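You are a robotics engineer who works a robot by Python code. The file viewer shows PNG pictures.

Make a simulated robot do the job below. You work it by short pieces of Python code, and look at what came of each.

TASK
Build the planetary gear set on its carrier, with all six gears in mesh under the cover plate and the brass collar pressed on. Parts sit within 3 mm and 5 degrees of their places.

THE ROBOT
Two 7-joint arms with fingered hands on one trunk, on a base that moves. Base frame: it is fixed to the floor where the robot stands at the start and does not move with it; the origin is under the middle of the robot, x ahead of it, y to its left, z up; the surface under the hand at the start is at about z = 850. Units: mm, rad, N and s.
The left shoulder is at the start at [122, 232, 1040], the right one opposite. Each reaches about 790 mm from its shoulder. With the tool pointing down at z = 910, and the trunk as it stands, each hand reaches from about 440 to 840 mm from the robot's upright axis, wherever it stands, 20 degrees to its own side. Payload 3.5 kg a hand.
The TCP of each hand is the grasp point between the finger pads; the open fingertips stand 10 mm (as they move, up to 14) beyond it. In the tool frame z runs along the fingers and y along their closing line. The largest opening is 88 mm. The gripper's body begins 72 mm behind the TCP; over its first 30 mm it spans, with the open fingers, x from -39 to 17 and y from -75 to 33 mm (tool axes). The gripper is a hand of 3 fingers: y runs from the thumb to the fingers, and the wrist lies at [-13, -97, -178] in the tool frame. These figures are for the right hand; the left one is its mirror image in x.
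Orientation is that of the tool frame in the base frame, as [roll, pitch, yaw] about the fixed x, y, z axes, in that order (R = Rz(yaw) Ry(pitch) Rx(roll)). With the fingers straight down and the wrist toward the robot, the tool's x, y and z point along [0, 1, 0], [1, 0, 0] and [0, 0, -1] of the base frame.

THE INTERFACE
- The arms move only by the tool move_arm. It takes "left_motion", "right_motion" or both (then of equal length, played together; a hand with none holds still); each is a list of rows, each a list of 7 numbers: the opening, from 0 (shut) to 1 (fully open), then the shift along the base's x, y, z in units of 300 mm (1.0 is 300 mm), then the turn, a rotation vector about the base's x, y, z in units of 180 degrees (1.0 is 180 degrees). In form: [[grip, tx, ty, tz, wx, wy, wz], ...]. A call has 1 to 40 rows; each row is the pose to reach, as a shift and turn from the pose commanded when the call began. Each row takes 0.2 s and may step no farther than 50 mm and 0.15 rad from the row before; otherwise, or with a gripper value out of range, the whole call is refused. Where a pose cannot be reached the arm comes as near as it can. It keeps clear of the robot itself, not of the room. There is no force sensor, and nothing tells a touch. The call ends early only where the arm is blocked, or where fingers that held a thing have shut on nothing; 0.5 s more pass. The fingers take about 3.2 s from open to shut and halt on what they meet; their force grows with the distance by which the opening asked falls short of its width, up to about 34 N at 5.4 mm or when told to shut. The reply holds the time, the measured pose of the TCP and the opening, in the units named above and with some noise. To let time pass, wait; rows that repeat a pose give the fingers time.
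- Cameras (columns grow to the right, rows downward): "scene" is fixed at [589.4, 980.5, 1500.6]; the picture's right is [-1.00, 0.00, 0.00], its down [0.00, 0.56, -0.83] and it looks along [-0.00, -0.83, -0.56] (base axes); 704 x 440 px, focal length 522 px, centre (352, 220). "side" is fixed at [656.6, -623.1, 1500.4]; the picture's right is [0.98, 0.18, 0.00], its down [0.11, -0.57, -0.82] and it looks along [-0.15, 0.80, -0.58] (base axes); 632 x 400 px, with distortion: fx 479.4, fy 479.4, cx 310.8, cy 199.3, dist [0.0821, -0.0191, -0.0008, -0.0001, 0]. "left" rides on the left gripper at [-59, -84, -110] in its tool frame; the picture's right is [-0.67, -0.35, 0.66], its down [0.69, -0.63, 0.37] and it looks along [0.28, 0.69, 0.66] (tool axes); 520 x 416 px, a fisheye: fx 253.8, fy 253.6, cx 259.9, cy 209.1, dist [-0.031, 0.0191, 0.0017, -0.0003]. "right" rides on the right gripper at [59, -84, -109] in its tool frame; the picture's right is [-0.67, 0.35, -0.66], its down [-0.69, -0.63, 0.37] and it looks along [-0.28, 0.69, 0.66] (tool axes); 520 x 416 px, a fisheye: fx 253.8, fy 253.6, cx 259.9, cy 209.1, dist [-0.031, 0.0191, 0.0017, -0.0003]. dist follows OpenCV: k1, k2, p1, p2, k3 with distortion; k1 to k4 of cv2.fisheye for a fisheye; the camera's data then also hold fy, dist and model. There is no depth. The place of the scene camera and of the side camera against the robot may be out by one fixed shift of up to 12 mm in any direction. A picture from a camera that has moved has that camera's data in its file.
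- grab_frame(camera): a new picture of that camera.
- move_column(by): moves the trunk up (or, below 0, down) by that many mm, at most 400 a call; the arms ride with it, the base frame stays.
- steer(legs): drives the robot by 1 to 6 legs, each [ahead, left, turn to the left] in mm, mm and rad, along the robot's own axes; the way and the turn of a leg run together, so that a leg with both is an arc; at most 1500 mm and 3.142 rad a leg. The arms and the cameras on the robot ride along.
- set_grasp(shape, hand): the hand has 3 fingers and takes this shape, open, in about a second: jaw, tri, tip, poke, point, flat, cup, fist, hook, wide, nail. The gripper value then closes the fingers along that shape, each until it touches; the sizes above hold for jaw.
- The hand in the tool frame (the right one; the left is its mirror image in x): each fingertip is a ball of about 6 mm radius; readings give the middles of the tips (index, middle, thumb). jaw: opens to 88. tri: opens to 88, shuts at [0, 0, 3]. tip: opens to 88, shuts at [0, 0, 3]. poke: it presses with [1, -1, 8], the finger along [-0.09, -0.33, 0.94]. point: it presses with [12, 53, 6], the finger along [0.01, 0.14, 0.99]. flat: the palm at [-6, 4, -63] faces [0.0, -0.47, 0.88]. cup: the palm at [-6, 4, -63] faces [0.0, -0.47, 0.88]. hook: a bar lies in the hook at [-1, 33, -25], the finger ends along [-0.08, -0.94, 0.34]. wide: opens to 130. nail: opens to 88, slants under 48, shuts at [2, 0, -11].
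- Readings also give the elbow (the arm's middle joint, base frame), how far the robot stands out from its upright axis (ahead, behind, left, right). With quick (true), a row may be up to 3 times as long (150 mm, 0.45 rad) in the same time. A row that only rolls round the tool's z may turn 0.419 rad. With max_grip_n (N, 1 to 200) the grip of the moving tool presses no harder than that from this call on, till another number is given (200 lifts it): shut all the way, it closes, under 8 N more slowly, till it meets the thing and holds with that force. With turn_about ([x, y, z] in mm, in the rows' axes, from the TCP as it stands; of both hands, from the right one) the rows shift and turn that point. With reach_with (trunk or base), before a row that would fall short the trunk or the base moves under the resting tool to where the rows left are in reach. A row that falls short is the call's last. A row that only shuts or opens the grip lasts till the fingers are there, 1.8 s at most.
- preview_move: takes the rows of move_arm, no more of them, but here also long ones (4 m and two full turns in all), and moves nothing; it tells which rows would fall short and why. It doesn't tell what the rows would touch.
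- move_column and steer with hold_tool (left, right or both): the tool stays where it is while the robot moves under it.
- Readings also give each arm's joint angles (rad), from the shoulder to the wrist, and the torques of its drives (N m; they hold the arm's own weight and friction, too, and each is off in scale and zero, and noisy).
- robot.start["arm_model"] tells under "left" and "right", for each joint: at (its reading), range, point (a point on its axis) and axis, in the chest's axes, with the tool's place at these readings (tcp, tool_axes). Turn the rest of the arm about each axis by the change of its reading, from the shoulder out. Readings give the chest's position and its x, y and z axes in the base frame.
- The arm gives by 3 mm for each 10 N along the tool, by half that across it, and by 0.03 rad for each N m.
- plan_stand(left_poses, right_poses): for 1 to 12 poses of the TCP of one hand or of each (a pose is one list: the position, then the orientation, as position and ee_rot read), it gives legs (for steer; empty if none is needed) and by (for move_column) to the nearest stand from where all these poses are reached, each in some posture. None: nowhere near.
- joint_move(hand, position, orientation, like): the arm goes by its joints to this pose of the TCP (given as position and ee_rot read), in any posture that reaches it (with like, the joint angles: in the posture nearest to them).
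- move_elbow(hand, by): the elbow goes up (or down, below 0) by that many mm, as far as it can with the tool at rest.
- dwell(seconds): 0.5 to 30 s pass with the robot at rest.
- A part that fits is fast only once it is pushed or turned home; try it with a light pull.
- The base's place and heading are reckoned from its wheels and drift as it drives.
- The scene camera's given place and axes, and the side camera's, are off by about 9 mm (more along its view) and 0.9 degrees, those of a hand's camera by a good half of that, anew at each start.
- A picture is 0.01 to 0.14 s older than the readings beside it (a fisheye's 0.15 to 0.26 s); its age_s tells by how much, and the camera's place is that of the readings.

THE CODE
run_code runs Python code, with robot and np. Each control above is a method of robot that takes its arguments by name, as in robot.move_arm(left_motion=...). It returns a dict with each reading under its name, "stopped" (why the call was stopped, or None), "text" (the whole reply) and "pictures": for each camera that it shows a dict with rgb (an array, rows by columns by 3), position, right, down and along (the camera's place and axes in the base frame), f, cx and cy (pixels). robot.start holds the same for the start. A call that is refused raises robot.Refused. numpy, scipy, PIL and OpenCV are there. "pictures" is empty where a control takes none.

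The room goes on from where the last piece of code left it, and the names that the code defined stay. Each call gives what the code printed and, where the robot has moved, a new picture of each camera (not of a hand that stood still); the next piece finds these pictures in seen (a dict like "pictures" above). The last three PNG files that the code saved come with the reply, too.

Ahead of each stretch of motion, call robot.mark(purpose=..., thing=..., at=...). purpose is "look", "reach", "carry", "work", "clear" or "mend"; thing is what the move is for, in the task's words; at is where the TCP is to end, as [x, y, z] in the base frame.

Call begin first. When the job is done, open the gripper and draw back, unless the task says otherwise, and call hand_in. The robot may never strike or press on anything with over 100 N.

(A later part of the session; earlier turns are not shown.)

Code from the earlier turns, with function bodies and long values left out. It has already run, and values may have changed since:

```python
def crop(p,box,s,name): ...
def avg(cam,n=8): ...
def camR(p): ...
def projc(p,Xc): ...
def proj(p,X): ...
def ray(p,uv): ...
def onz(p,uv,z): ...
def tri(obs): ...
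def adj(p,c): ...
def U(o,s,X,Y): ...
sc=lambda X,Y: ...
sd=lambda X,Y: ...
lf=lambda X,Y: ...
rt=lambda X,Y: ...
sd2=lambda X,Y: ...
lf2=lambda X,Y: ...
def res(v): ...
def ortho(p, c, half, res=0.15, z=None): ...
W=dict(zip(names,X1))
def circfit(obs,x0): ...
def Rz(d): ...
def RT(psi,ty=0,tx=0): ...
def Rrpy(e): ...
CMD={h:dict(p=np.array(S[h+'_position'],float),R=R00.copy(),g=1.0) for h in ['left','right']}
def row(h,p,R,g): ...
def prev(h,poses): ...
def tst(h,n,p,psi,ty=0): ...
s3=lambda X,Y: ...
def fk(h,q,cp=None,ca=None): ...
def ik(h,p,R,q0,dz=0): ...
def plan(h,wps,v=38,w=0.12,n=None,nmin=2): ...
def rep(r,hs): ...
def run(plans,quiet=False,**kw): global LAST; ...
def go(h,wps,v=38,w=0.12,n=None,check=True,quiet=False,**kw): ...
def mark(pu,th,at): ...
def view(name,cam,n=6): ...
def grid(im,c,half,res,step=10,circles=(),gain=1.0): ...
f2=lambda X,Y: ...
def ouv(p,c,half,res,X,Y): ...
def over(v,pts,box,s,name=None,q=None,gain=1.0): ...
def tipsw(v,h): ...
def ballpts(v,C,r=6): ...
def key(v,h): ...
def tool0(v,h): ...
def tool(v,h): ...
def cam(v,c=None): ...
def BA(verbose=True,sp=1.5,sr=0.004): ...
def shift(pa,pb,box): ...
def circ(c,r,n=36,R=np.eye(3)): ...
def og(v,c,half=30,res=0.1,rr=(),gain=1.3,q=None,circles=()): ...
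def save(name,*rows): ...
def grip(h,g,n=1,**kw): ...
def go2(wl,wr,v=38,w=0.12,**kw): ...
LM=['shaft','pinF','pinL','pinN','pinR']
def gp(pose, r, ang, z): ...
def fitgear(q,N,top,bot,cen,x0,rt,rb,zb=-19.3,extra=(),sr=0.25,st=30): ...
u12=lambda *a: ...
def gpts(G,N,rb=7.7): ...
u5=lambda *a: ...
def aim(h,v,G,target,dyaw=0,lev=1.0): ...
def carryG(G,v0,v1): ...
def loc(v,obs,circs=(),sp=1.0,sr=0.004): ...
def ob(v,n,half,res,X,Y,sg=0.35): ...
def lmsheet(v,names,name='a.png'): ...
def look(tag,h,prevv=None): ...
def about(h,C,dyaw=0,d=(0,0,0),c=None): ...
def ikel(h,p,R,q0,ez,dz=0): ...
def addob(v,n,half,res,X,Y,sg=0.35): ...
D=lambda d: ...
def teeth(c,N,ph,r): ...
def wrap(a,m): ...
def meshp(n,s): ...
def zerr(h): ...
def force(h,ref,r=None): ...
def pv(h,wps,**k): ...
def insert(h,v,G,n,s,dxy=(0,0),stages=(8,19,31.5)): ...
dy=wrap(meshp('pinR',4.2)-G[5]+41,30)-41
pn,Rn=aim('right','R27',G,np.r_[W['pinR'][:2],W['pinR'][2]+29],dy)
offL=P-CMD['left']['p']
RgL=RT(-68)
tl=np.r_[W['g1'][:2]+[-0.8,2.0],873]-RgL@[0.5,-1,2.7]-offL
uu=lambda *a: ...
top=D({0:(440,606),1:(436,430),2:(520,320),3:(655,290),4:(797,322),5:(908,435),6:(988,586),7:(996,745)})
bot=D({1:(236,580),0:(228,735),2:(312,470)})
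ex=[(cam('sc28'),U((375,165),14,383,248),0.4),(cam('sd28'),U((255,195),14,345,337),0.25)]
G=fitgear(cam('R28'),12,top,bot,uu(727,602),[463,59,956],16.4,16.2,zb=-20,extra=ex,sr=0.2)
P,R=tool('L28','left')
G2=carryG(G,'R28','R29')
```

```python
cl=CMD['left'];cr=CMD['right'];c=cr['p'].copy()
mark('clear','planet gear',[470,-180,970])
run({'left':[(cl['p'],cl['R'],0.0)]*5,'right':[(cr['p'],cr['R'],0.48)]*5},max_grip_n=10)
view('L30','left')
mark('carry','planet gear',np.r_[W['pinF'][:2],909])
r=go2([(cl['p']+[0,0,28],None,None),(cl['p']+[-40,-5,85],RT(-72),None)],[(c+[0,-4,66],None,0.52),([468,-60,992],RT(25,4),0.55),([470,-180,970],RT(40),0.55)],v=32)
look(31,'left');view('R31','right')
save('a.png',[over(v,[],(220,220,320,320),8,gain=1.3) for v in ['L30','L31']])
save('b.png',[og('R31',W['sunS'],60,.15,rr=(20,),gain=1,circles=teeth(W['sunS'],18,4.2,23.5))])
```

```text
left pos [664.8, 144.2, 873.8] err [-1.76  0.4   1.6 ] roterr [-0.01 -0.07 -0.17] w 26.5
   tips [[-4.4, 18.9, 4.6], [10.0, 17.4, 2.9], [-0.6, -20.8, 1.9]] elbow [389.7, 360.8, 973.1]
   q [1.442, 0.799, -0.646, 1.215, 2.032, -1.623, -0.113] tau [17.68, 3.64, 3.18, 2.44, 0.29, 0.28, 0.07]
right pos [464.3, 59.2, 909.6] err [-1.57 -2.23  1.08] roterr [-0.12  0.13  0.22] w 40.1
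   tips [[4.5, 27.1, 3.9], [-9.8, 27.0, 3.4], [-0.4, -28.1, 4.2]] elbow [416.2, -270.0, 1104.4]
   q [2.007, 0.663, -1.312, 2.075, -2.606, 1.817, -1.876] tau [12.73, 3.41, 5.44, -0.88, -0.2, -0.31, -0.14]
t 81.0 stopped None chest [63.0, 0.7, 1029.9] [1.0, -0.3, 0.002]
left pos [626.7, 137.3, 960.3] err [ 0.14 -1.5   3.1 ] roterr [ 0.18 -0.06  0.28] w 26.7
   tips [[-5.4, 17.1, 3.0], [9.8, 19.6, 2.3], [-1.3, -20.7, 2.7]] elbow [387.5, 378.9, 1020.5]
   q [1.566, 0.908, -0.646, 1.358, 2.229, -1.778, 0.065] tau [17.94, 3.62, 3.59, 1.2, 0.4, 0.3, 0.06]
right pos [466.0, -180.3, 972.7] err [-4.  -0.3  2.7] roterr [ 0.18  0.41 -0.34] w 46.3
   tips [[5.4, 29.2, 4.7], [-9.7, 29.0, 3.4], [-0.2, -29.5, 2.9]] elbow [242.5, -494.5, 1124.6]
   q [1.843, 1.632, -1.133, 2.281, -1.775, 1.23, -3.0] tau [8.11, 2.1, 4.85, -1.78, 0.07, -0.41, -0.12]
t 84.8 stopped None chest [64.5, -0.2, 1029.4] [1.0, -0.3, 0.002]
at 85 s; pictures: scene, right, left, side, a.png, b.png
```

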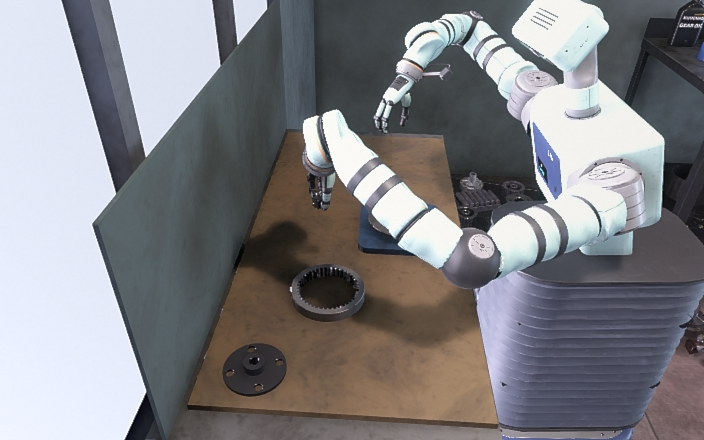

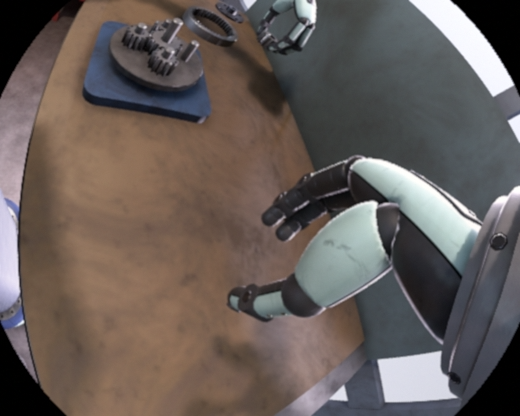

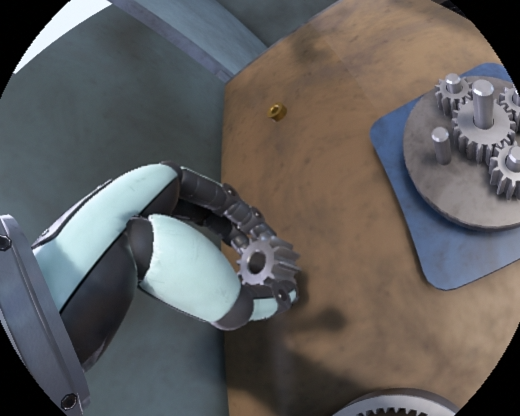

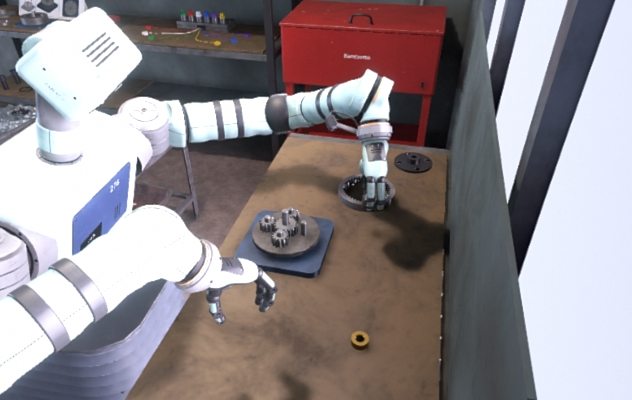

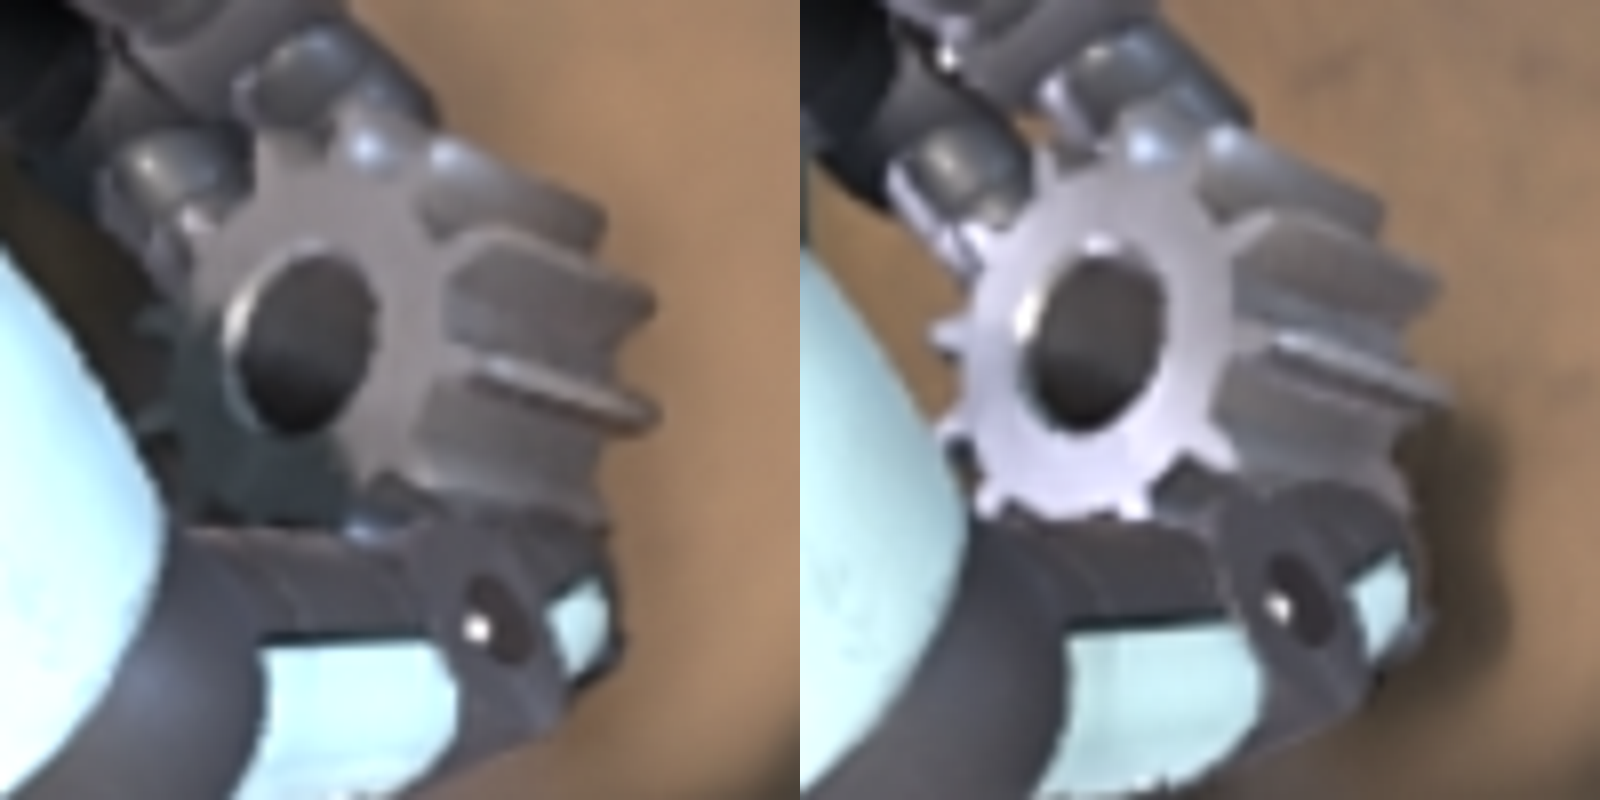

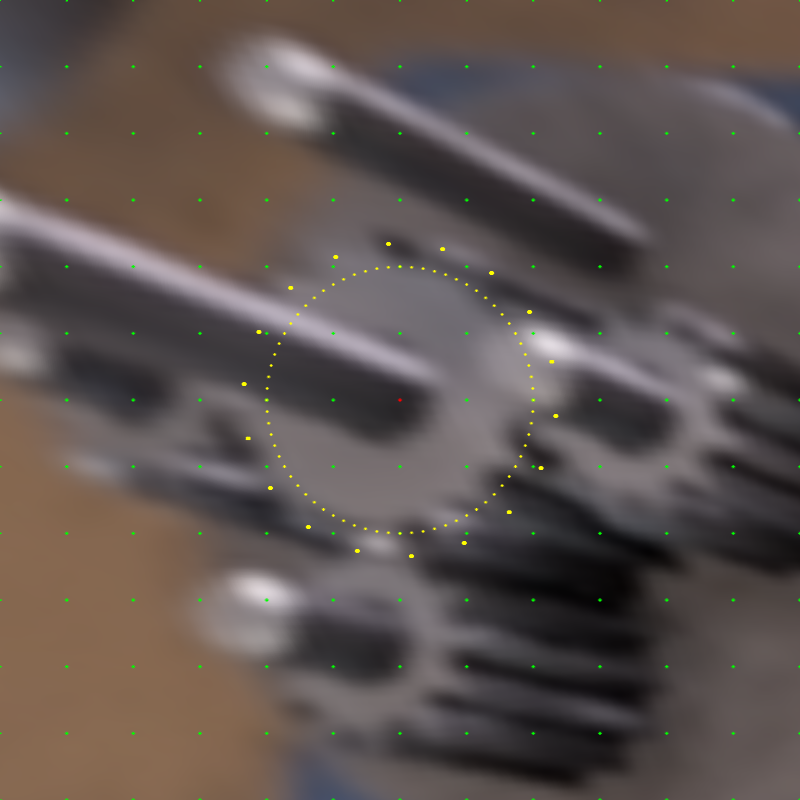

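```python
uu=lambda *a:U((220,220),8,*a)
top=D({0:(133,436),1:(126,328),2:(165,220),3:(235,145),4:(322,112),5:(408,135),6:(470,215),7:(483,340),8:(440,470)});bot=D({5:(583,200),6:(645,285),7:(654,397)})
G=fitgear(cam('L31'),12,top,bot,uu(292,338),[627,137,968],16.3,16.25,zb=-19.9,sr=0.15)
dy=wrap(meshp('pinF',4.0)-G[5]+12,30)-12;print('dy',dy)
pn,Rn=aim('left','L31',G,np.r_[W['pinF'][:2],W['pinF'][2]+27],dy)
go('left',[(pn+[25,8,22],Rn,None),(pn,Rn,None)],v=22,w=0.06)
look(32,'left');view('R32','right')
lmsheet('L32',LM)
over('L32',[],(215,215,315,315),12,'b.png',gain=1.2)
save('c.png',[over('sd32',[],(275,185,330,245),14,gain=1.4),over('R32',[],(160,10,230,80),12,gain=1.6)])
```

```text
fit [625.84 137.26 968.81  -1.44  -0.01   8.24  16.18  16.3  -20.27] cost 6.7 sd [0.69 0.48 0.89 0.61 0.64 0.4  0.13 0.14 0.34]
dy -7.67040391560073
left pos [502.6, 95.2, 942.1] err [-0.22 -0.47 -0.05] roterr [-0.06  0.2   0.1 ] w 27.1
   tips [[-4.6, 16.0, 2.9], [9.4, 19.1, 2.2], [-1.3, -20.7, 2.7]] elbow [365.6, 413.4, 1003.7]
   q [1.443, 1.014, -0.634, 1.906, 2.232, -1.689, 0.302] tau [14.41, 3.02, 3.71, -0.17, 0.14, 0.33, 0.06]
t 87.5 stopped None chest [62.2, -1.0, 1028.7] [1.0, -0.3, 0.002]
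at 88 s; pictures: scene, left, side, a.png, b.png, c.png
```

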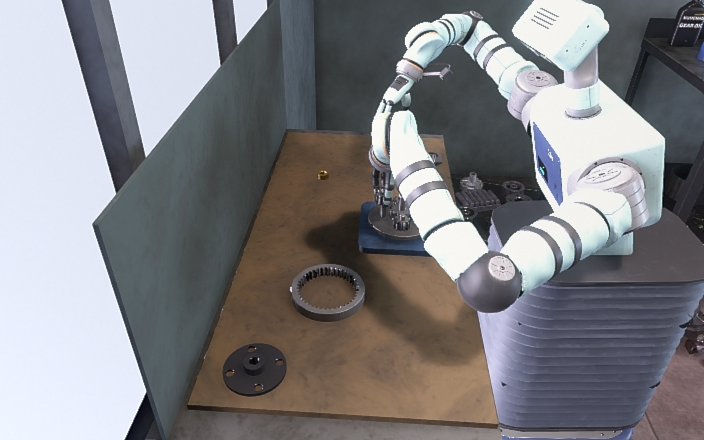

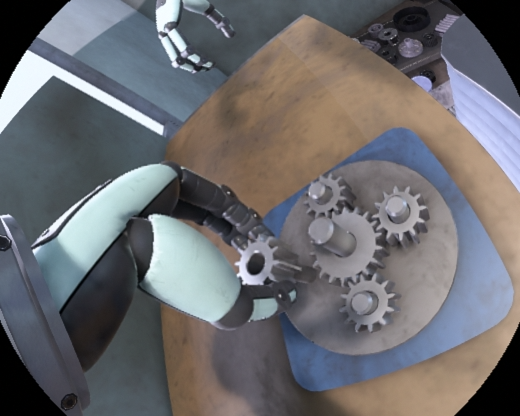

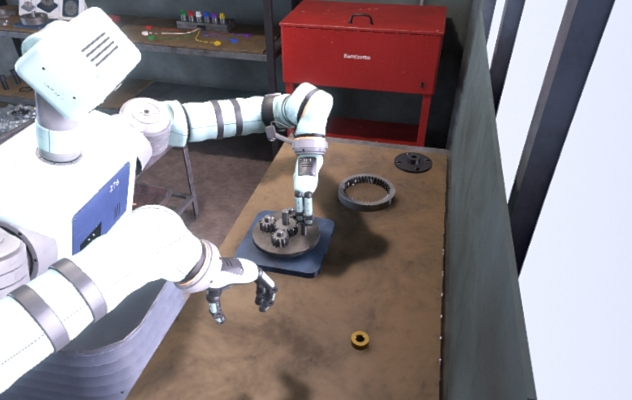

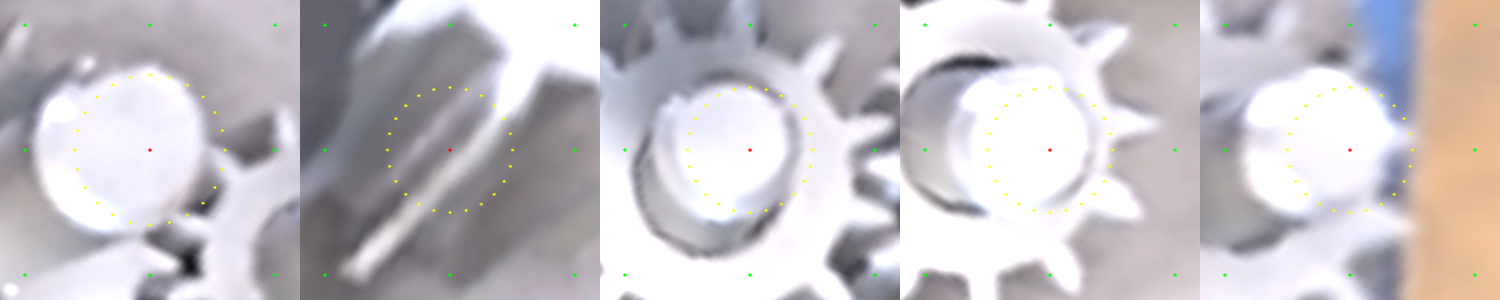

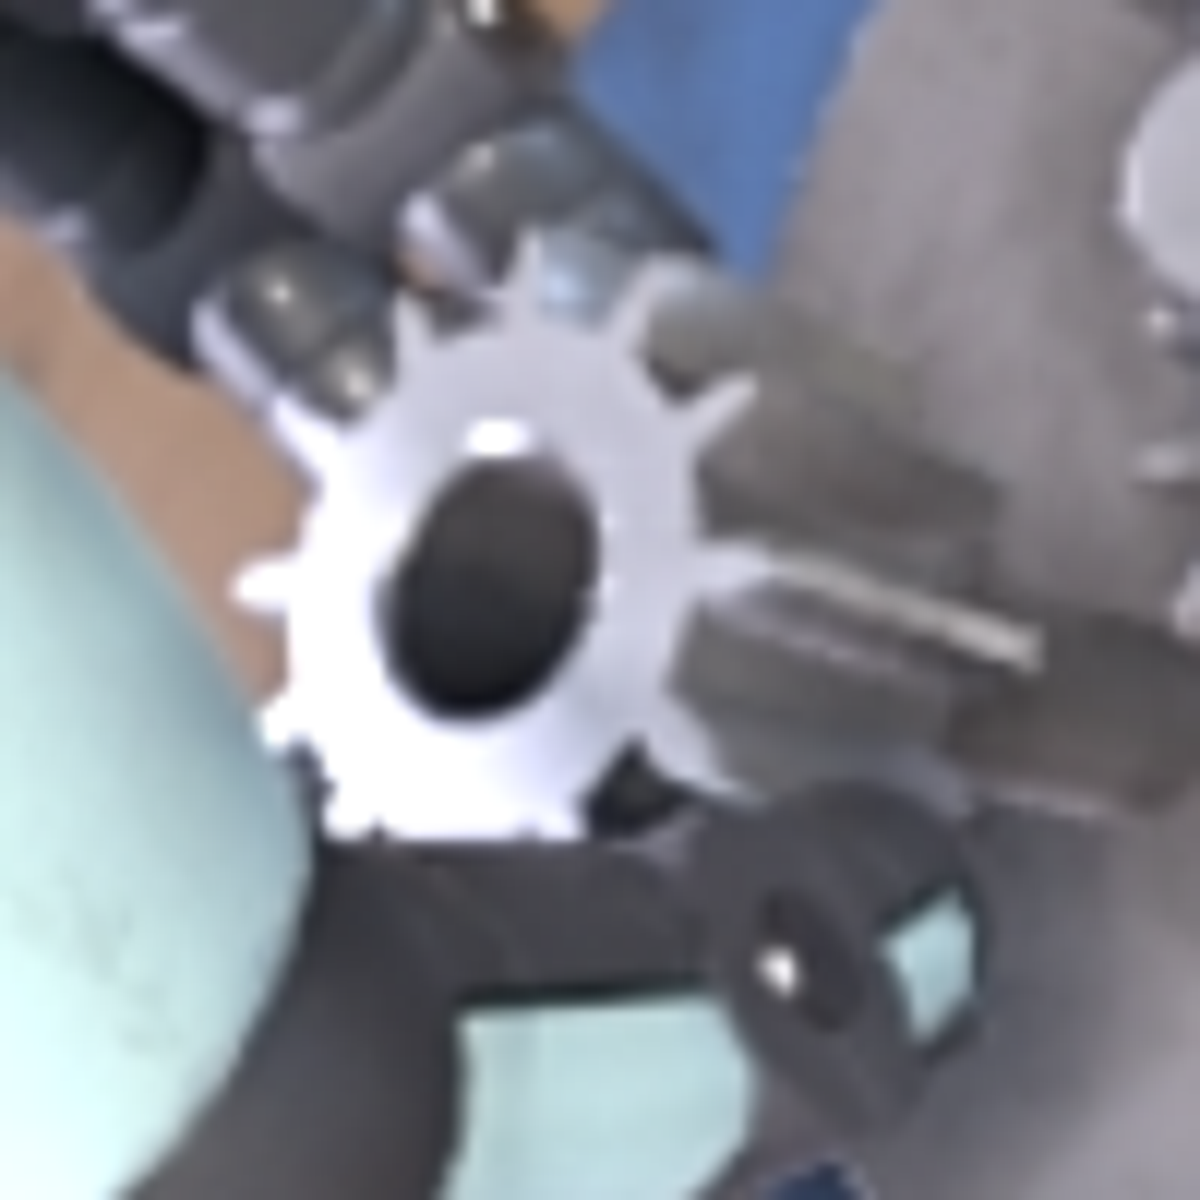

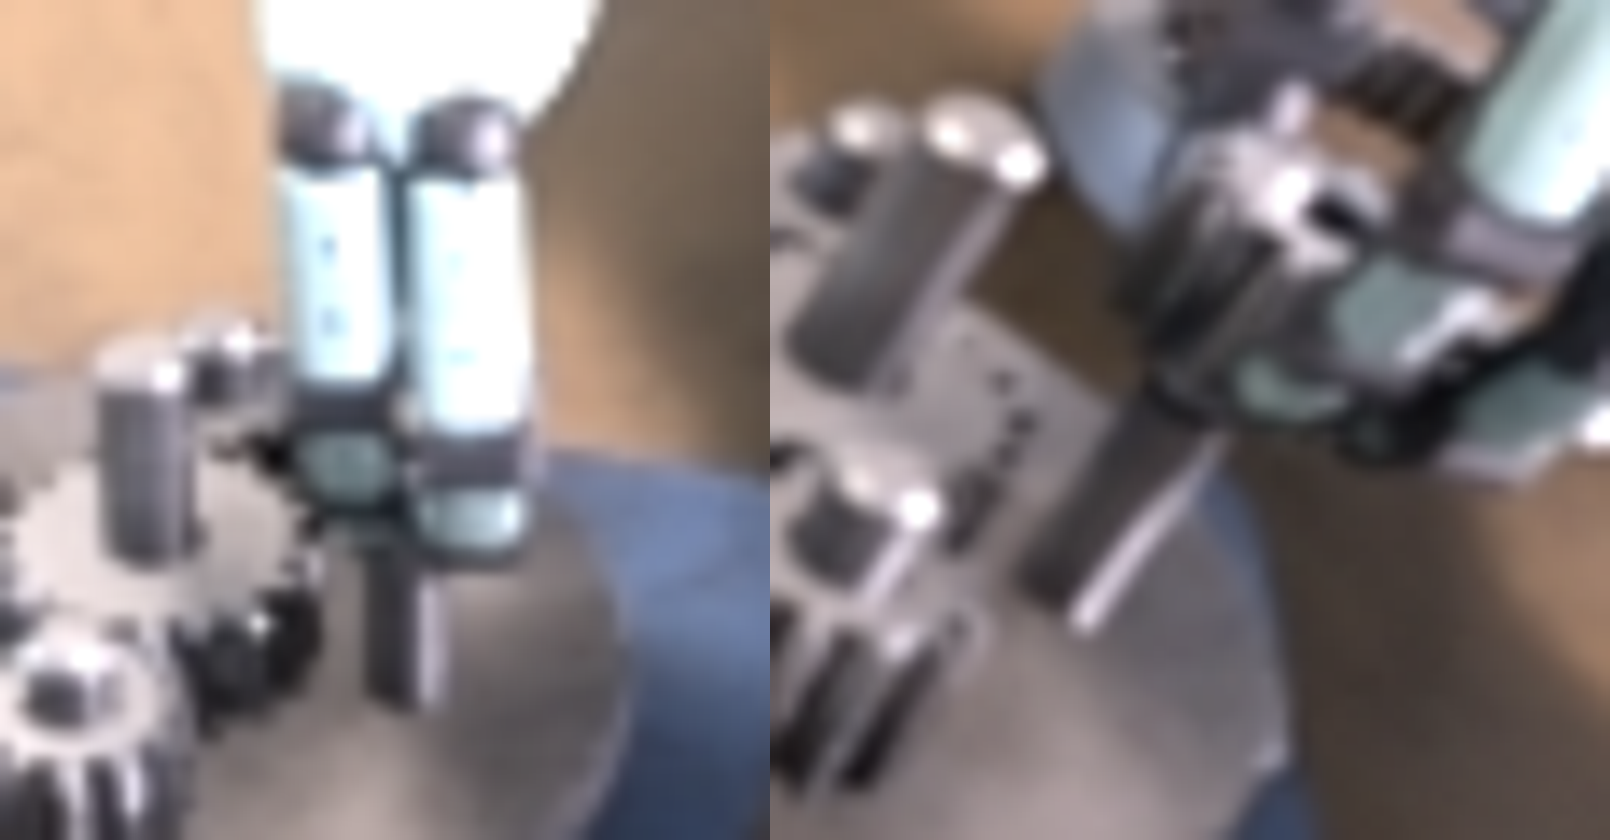

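```python
loc('L32',[ob('L32','shaft',12,.08,131,143),ob('L32','pinL',12,.08,134,145),ob('L32','pinN',12,.08,136,143),ob('L32','pinR',12,.08,134,140,.5)])
ur=lambda *a:U((160,10),12,*a)
loc('R32',[(W['shaft'],ur(217,132),.4),(W['pinR'],ur(117,474),.4),(W['pinL'],ur(104,124),.5)])
uu=lambda *a:U((215,215),12,*a)
top=D({0:(243,738),1:(230,582),2:(280,415),3:(400,290),4:(535,232),5:(665,258),6:(757,376),7:(778,566),8:(718,775)});bot=D({5:(928,378),6:(1008,490),7:(1042,655)})
G=fitgear(cam('L32'),12,top,bot,uu(490,578),[502,94,953],16.25,16.25,zb=-20,extra=[(cam('R32'),ur(555,200),.5)],sr=0.15)
print('bottom',gp(G,0,0,-20),W['pinF'])
save('a.png',[og('L32',W['sunS'],60,.15,rr=(20,),gain=1,circles=teeth(W['sunS'],18,4.0,23.5))])
if np.linalg.norm(G[:2]-W['pinF'][:2])<4:
    insert('left','L32',G,'pinF',4.0)
    look(33,'left','L32');view('R33','right')
    G2=carryG(G,'L32','L33');print(G2)
    over('L33',gpts(G2,12,6.7),(210,140,440,370),4,'b.png',gain=1.1)
    save('c.png',[over('sd33',[],(250,195,320,260),11,gain=1.2),over('R33',[],(115,10,215,75),11,gain=1.4)])
```

```text
loc L32 [-0.62 -1.32  0.27  0.08 -0.05 -0.13] cost 1.9 sd [0.13 0.23 0.43]
loc R32 [ 0.39 -0.35 -0.27 -0.08 -0.06 -0.08] cost 1.4 sd [0.75 0.9  0.79]
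fit [502.38  96.07 953.9    1.2   -0.51   2.81  16.23  16.2  -20.07] cost 8.2 sd [0.31 0.27 0.44 0.6  0.61 0.38 0.11 0.13 0.3 ]
bottom [502.56  96.49 933.9 ] [502.08  94.04 926.75]
dyaw -2.2403452586079755
left pos [501.6, 93.9, 930.0] err [-0.72  0.48  0.95] roterr [-0.25 -0.09  0.11] w 27.8
   tips [[-4.6, 16.0, 2.9], [9.4, 19.1, 2.2], [-0.2, -20.5, 2.4]] elbow [361.5, 413.5, 991.4]
   q [1.395, 1.0, -0.616, 1.908, 2.224, -1.667, 0.241] tau [14.53, 3.86, 3.78, 0.03, -0.19, 0.23, 0.06]
t 89.0 stopped None chest [61.9, -1.1, 1028.7] [1.0, -0.3, 0.002]
F [-1.01 -0.56 -0.09]
left pos [500.6, 93.5, 921.1] err [-1.72  0.08  3.05] roterr [-0.25 -0.09  0.11] w 27.0
   tips [[-4.6, 16.0, 2.9], [9.4, 19.1, 2.2], [-0.2, -20.5, 2.4]] elbow [360.2, 417.2, 983.1]
   q [1.367, 0.997, -0.618, 1.918, 2.197, -1.651, 0.229] tau [13.94, 3.92, 3.71, 0.24, -0.04, 0.18, 0.02]
t 90.3 stopped None chest [62.1, -1.1, 1028.7] [1.0, -0.3, 0.002]
F [-0.25 -1.    0.09]
left pos [500.9, 92.6, 907.8] err [-1.42 -0.82  2.25] roterr [-0.25 -0.09  0.11] w 27.0
   tips [[-4.3, 15.9, 2.3], [9.3, 17.8, 1.8], [-0.2, -20.5, 2.4]] elbow [355.2, 414.4, 974.5]
   q [1.342, 0.986, -0.621, 1.925, 2.166, -1.637, 0.216] tau [15.18, 2.65, 3.71, 0.53, 0.23, 0.6, 0.1]
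t 92.1 stopped None chest [62.0, -0.6, 1028.7] [1.0, -0.3, 0.002]
F [ 0.25  1.5  -0.26]
[500.33  92.47 920.13  -0.22  -0.3    0.79  16.23  16.2  -20.07]
at 92 s; pictures: scene, left, side, a.png, b.png, c.png
```

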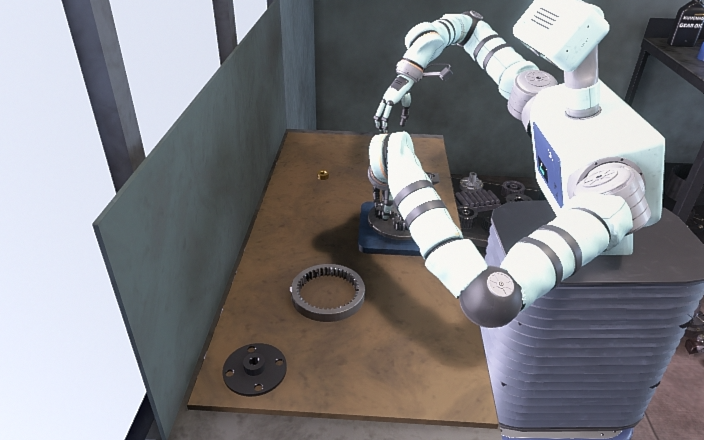

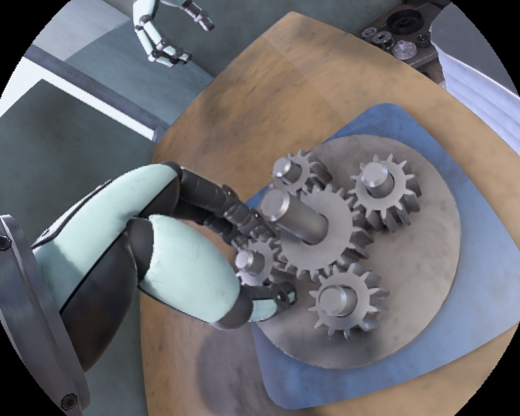

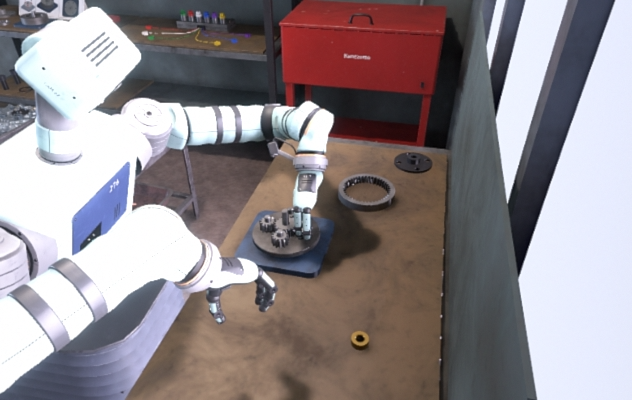

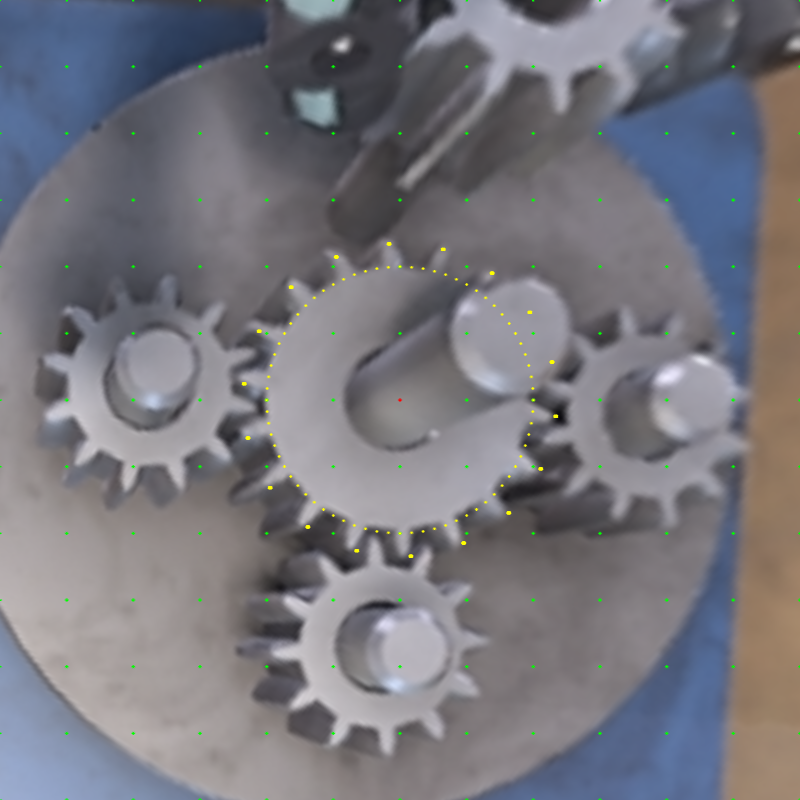

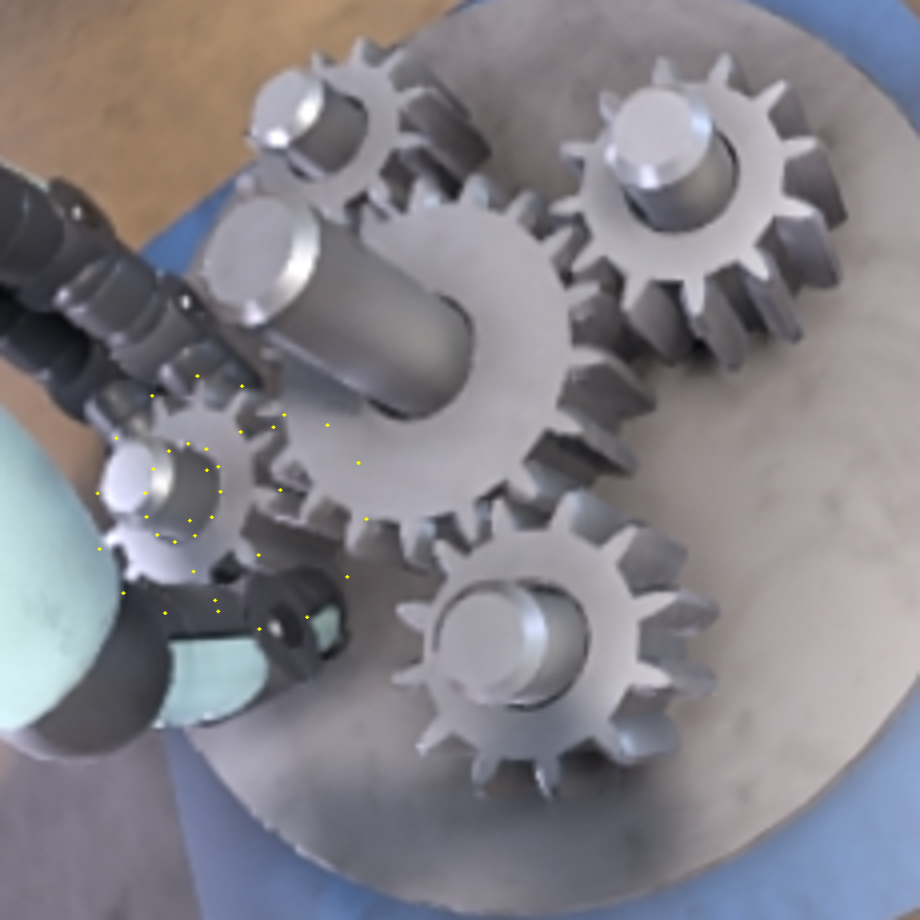

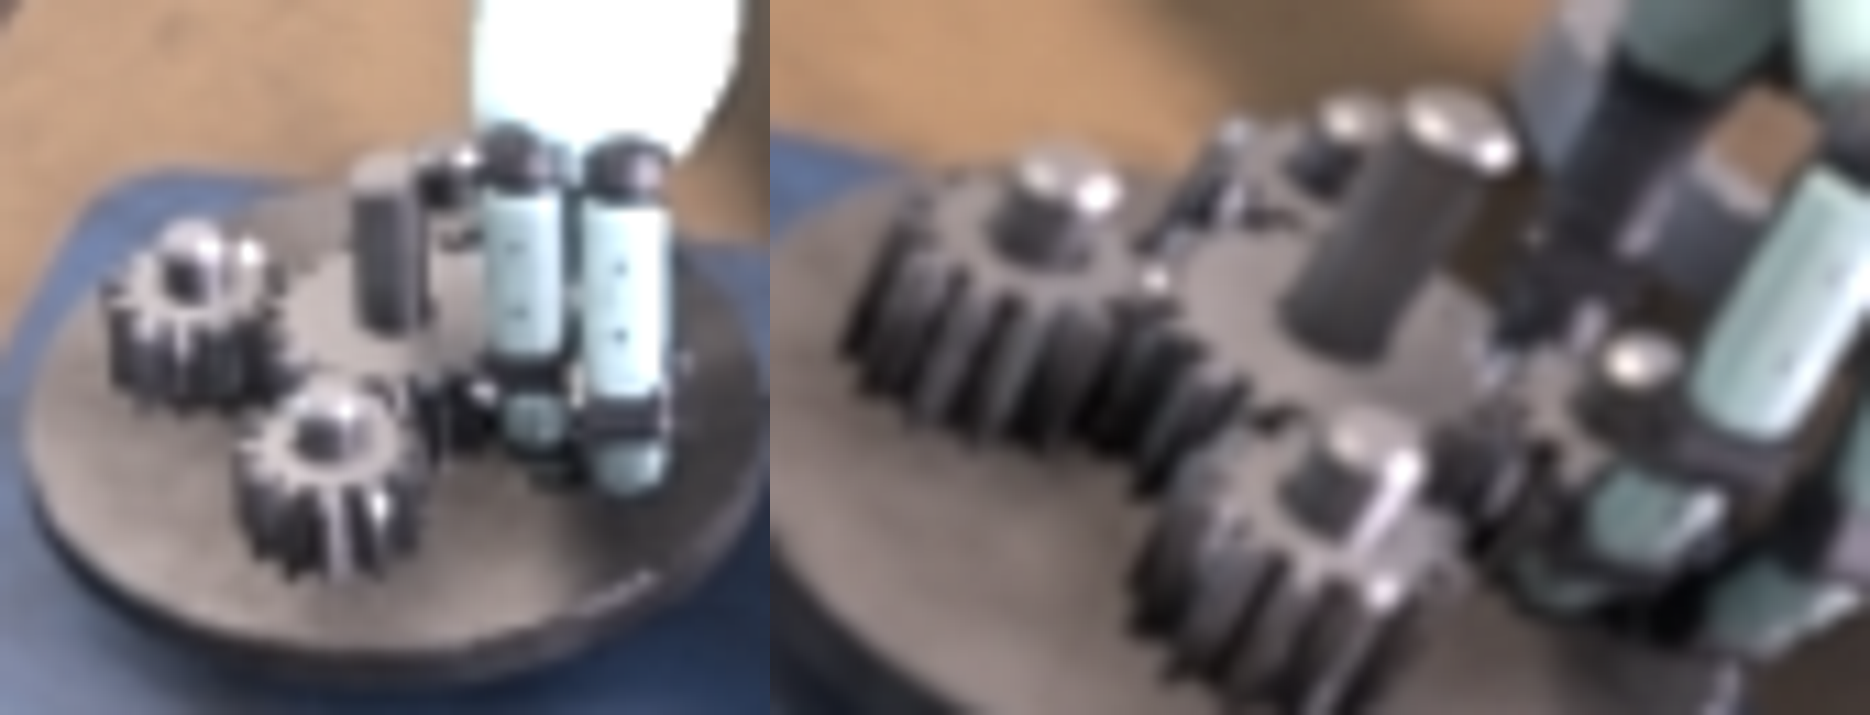

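```python
c=CMD['left']['p'].copy();Rc=CMD['left']['R']
mark('clear','planet gear',c+[0,0,70])
run({'left':[(c-[0,0,1.5],Rc,0.0),(c-[0,0,1.5],Rc,0.48)]},quiet=True)
go('left',[(c+[3,1,45],None,None),(c+[25,20,75],RT(-72),0.6)],v=22,quiet=True)
look(34,'left')
mark('reach','ring gear',np.r_[W['ring'][:2],864])
go('left',[(np.r_[W['ring'][:2]+[-25,-60],985],RT(-32),0.9),(np.r_[W['ring'][:2]+[1,1.5],930],RT(-10),1.0)],v=32)
r=robot.set_grasp(shape='wide',hand='left');LAST=r;rep(r,['left'])
look(35,'left')
save('a.png',[og('L34',W['sunS'],60,.15,rr=(20,),gain=1,circles=teeth(W['sunS'],18,4.0,23.5)),og('L35',W['ring'],80,.2,rr=(64.5,))])
save('b.png',[over('sd35',ballpts('sd35',tipsw('L35','left')),(310,110,430,220),7),over('sc35',ballpts('sc35',tipsw('L35','left')),(270,220,390,330),7)])
over('L35',ballpts('L35',tipsw('L35','left')),(100,100,420,416),3,'c.png');
```

```text
left pos [606.6, 298.9, 929.7] err [-2.14 -0.66 -0.3 ] roterr [-0.04 -0.2   0.1 ] w 82.4
   tips [[-5.1, 49.3, 3.1], [10.1, 50.0, 3.9], [0.2, -50.4, 1.0]] elbow [280.1, 493.8, 1040.9]
   q [1.307, 1.407, -0.679, 1.808, 1.744, -1.492, 0.998] tau [11.84, 5.02, 3.98, -0.25, -0.21, 0.23, 0.09]
t 97.8 stopped None chest [62.6, -0.2, 1029.3] [1.0, -0.3, 0.002]
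left pos [606.7, 298.7, 929.8] err [-2.04 -0.86 -0.2 ] roterr [-0.05 -0.26  0.1 ] w 119.8
   tips [[-5.1, 69.2, -9.3], [9.2, 69.9, -10.8], [1.8, -69.8, -13.4]] elbow [280.1, 493.8, 1040.9]
   q [1.307, 1.405, -0.679, 1.808, 1.744, -1.494, 1.0] tau [12.28, 4.62, 3.86, -0.51, -0.15, 0.21, 0.06]
t 98.7 stopped None chest [62.7, -0.2, 1029.3] [1.0, -0.3, 0.002]
at 99 s; pictures: scene, left, side, a.png, b.png, c.png
```

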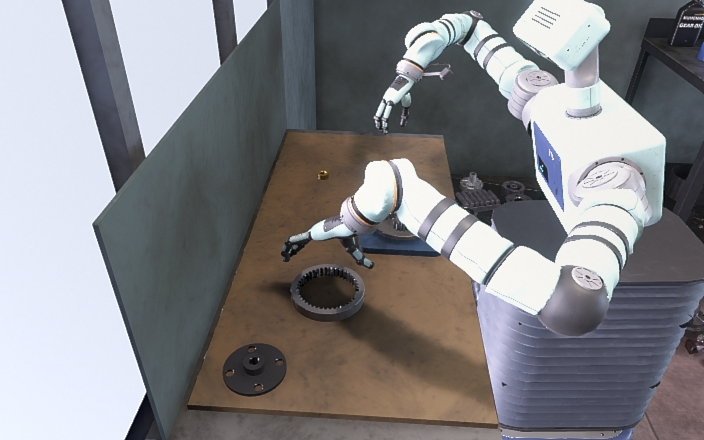

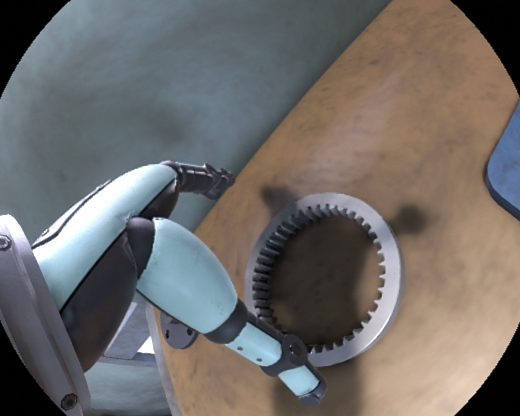

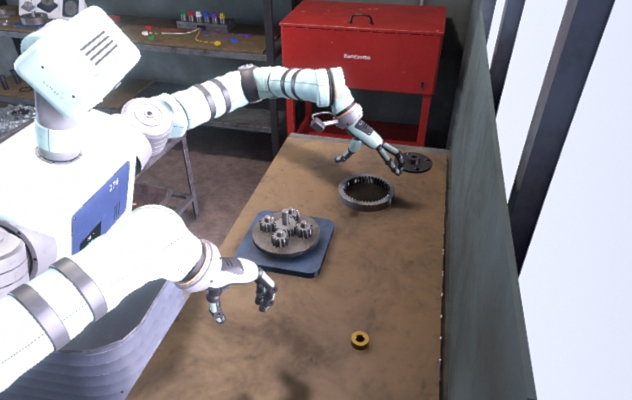

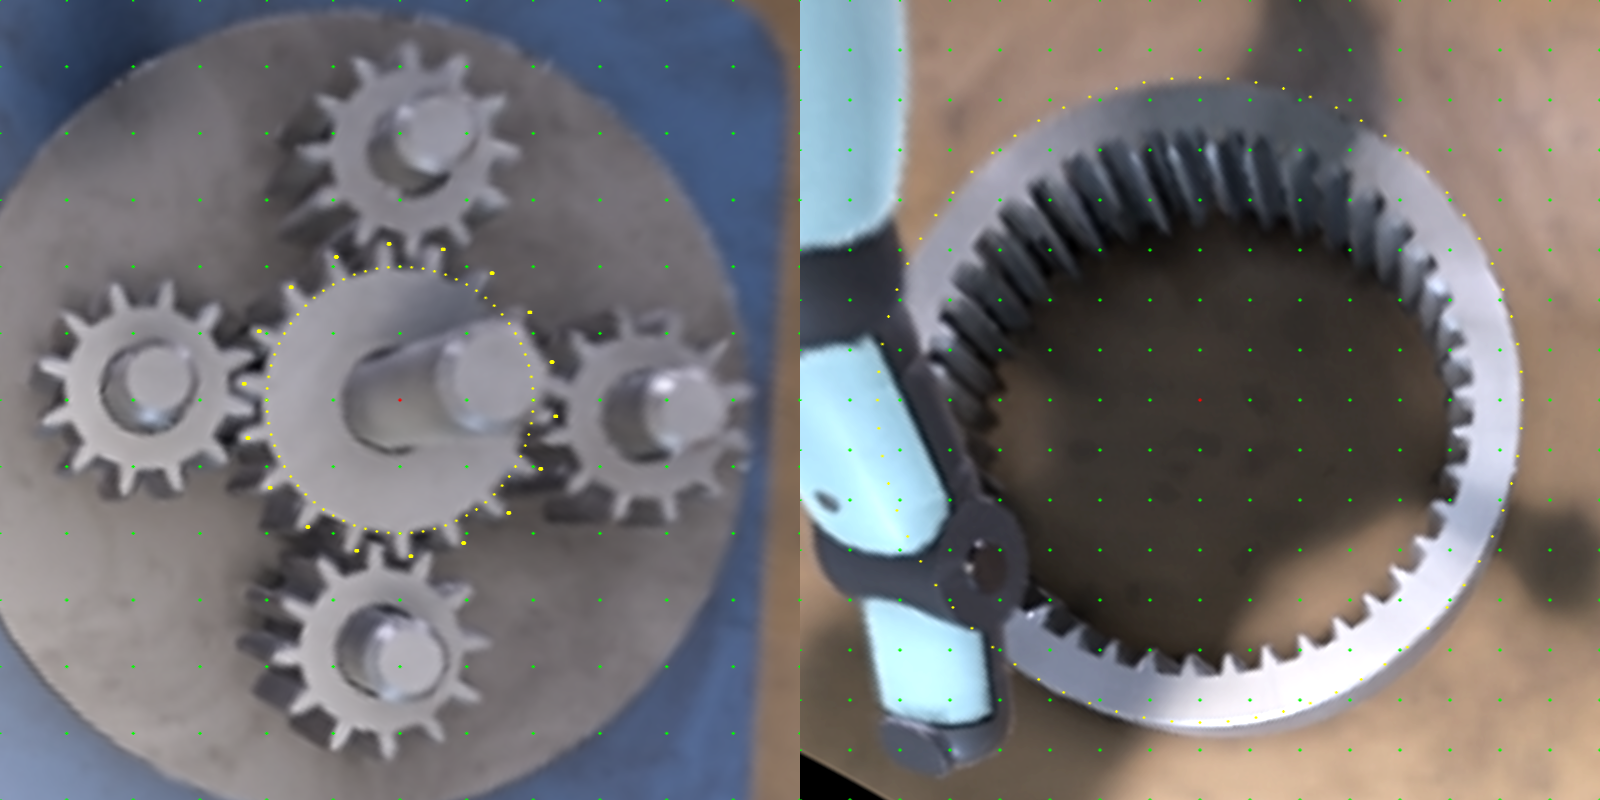

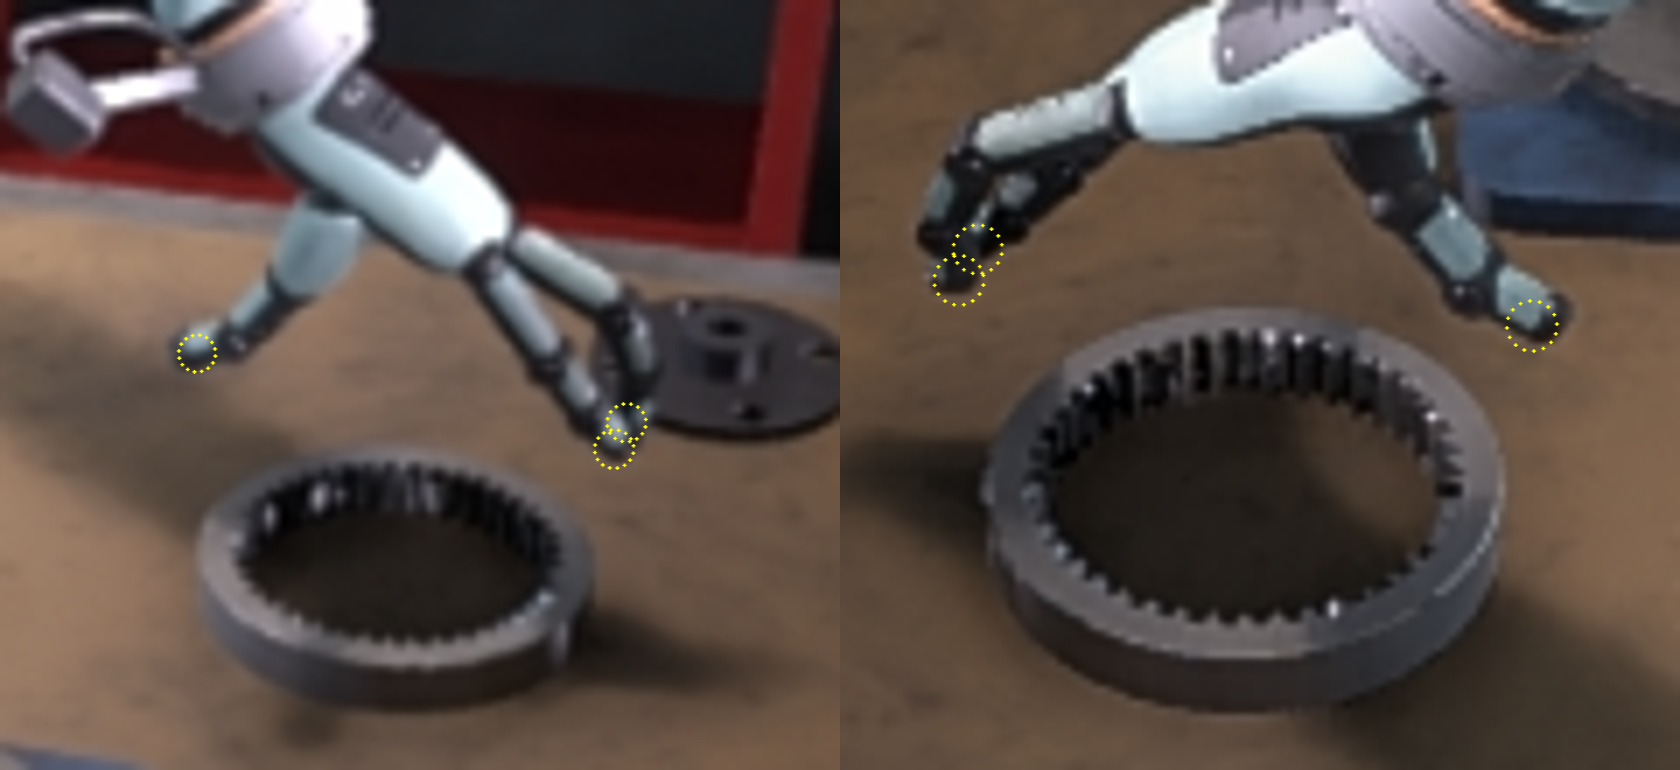

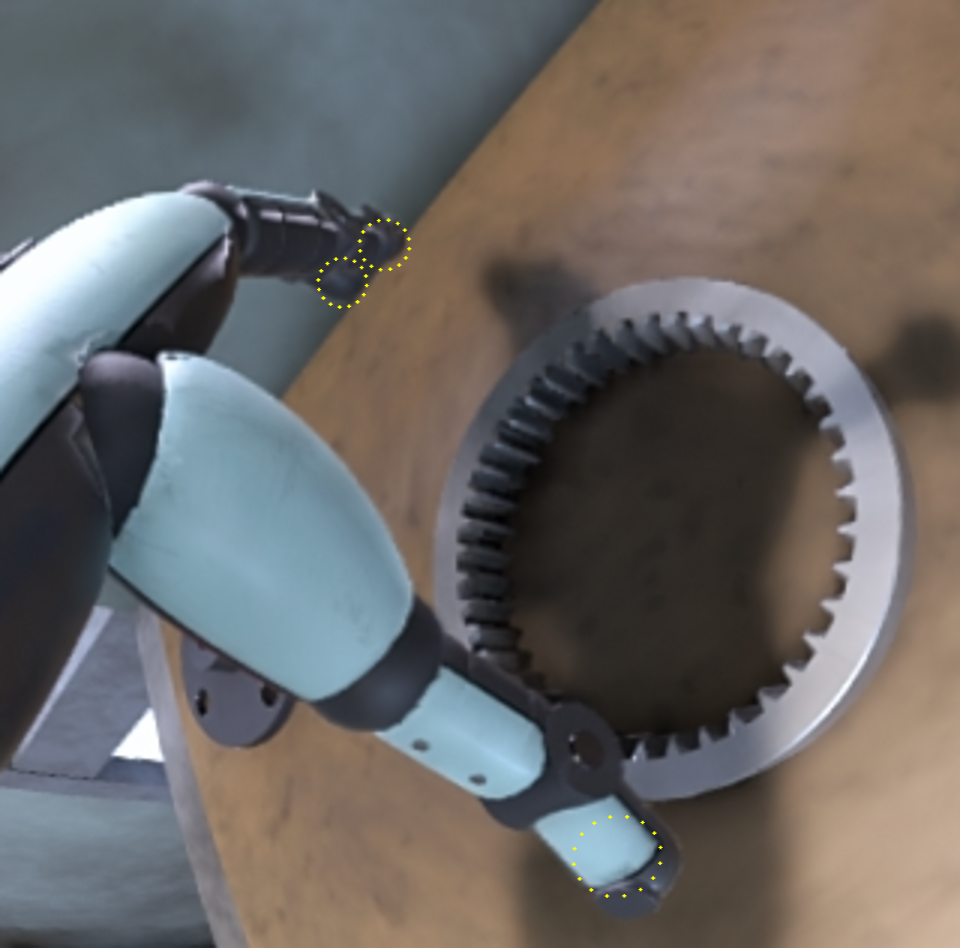

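```python
TIP={'left':np.array([[-5,37,2.8],[9.2,37.3,3.2],[0,-38,2.3]]),'right':np.array([[5,37,3.2],[-9.2,37.3,3.2],[0,-38,2.3]])}
def ringpose(h,C,ztip,gam=0,gap=0,lean=15,toe=8):
    s=1 if h=='left' else -1
    R=RT(-s*toe,-s*lean);T=TIP[h]@R.T;a,b=T[0],T[2];m=(a+b)/2;d=(a-b)[:2];L=np.linalg.norm(d);n=s*np.array([-d[1],d[0]])/L
    xy=n*np.sqrt(70.3**2-L*L/4)-m[:2]+[0,s*gap]
    return Rz(gam)@np.r_[xy,0]+[C[0],C[1],ztip-m[2]],Rz(gam)@R
for h in TIP:
    p,R=ringpose(h,[0,0],12);T=p+TIP[h]@R.T;print(h,p,T,np.degrees(np.arctan2(T[:,1],T[:,0])))
def pv2(seq):
    t=robot.preview_move(**{h+'_motion':[row(h,*ringpose(h,*a),0.7) for a in seq] for h in TIP})['text'];return [l for l in t.split('\n') if 'fingertips' not in l]
for gam in [-10,0,10,20]:
    seq=[(W['ring'],1000,gam,8),(W['ring'],930,gam,8),(W['ring'],875,gam,8),(W['ring'],875,gam,-6),(W['ring'],930,gam,-6),((W['ring']+W['car'])/2,975,gam/2,-6),(W['car'],975,0,-6),(W['car'],908,0,-6)]
    print(gam,pv2(seq))
    for h in TIP: print('  ',h,*ikel(h,*ringpose(h,W['ring'],875,gam,-6),np.array(LAST[h+'_joint angles']),1100))
```

```text
left [13.06 61.13 13.82] [[ 48.92  50.48  12.41]
 [ 51.11  63.92   8.34]
 [-24.66  65.83  11.59]] [ 45.9   51.35 110.53]
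right [ 13.14 -61.17  14.01] [[ 48.99 -50.41  12.21]
 [ 51.2  -63.96   8.54]
 [-24.57 -65.87  11.79]] [ -45.82  -51.32 -110.46]
-10 ["right hand would fall short: row 1, 2, 4, 5 (row 1: the arm would meet the robot's body; short by 17.0 mm and 0.035 rad; another posture of the arm reaches the last pose; with reach_with the robot looks for a place from which the rows are in reach)"]
   left [ 1.78  1.51 -1.62  1.45  2.41 -0.86  0.09] 0.0 [ 277.76  485.06 1097.24]
   right [ 2.29 -0.08 -1.94  0.69 -1.66  1.03 -1.94] 0.1 [ 357.26  -49.75 1097.42]
0 ["right hand would fall short: row 1, 2, 5 (row 1: the arm would meet the robot's body; short by 14.0 mm and 0.017 rad; another posture of the arm reaches the last pose; with reach_with the robot looks for a place from which the rows are in reach)"]
   left [ 1.74  1.58 -1.56  1.59  2.13 -0.79  0.44] 0.0 [ 259.44  495.38 1097.61]
   right [ 2.29 -0.08 -2.05  0.63 -1.36  0.87 -2.2 ] 0.1 [ 358.92  -51.4  1095.6 ]
10 ["right hand would fall short: row 1, 2, 4, 5 (row 1: the arm would meet the robot's body; short by 19.0 mm and 0.017 rad; another posture of the arm reaches the last pose; with reach_with the robot looks for a place from which the rows are in reach)"]
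   left [ 1.7   1.63 -1.5   1.72  1.85 -0.8   0.84] 0.0 [ 245.28  502.25 1097.85]
   right [ 2.28 -0.15 -2.31  0.47 -0.78  0.79 -2.65] 0.8 [ 353.65  -41.23 1081.36]
20 ["right hand would fall short: row 1, 2, 3, 4, 5 (row 1: the arm would meet the robot's body; short by 29.0 mm and 0.017 rad; another posture of the arm reaches the last pose; with reach_with the robot looks for a place from which the rows are in reach)"]
   left [ 1.66  1.66 -1.45  1.83  1.62 -0.87  1.24] 0.0 [ 236.2   506.19 1097.95]
   right [ 2.13 -0.16 -1.86  0.26 -1.15  0.92 -2.98] 8.4 [ 358.12  -42.62 1048.44]
at 99 s; pictures: scene, side
```

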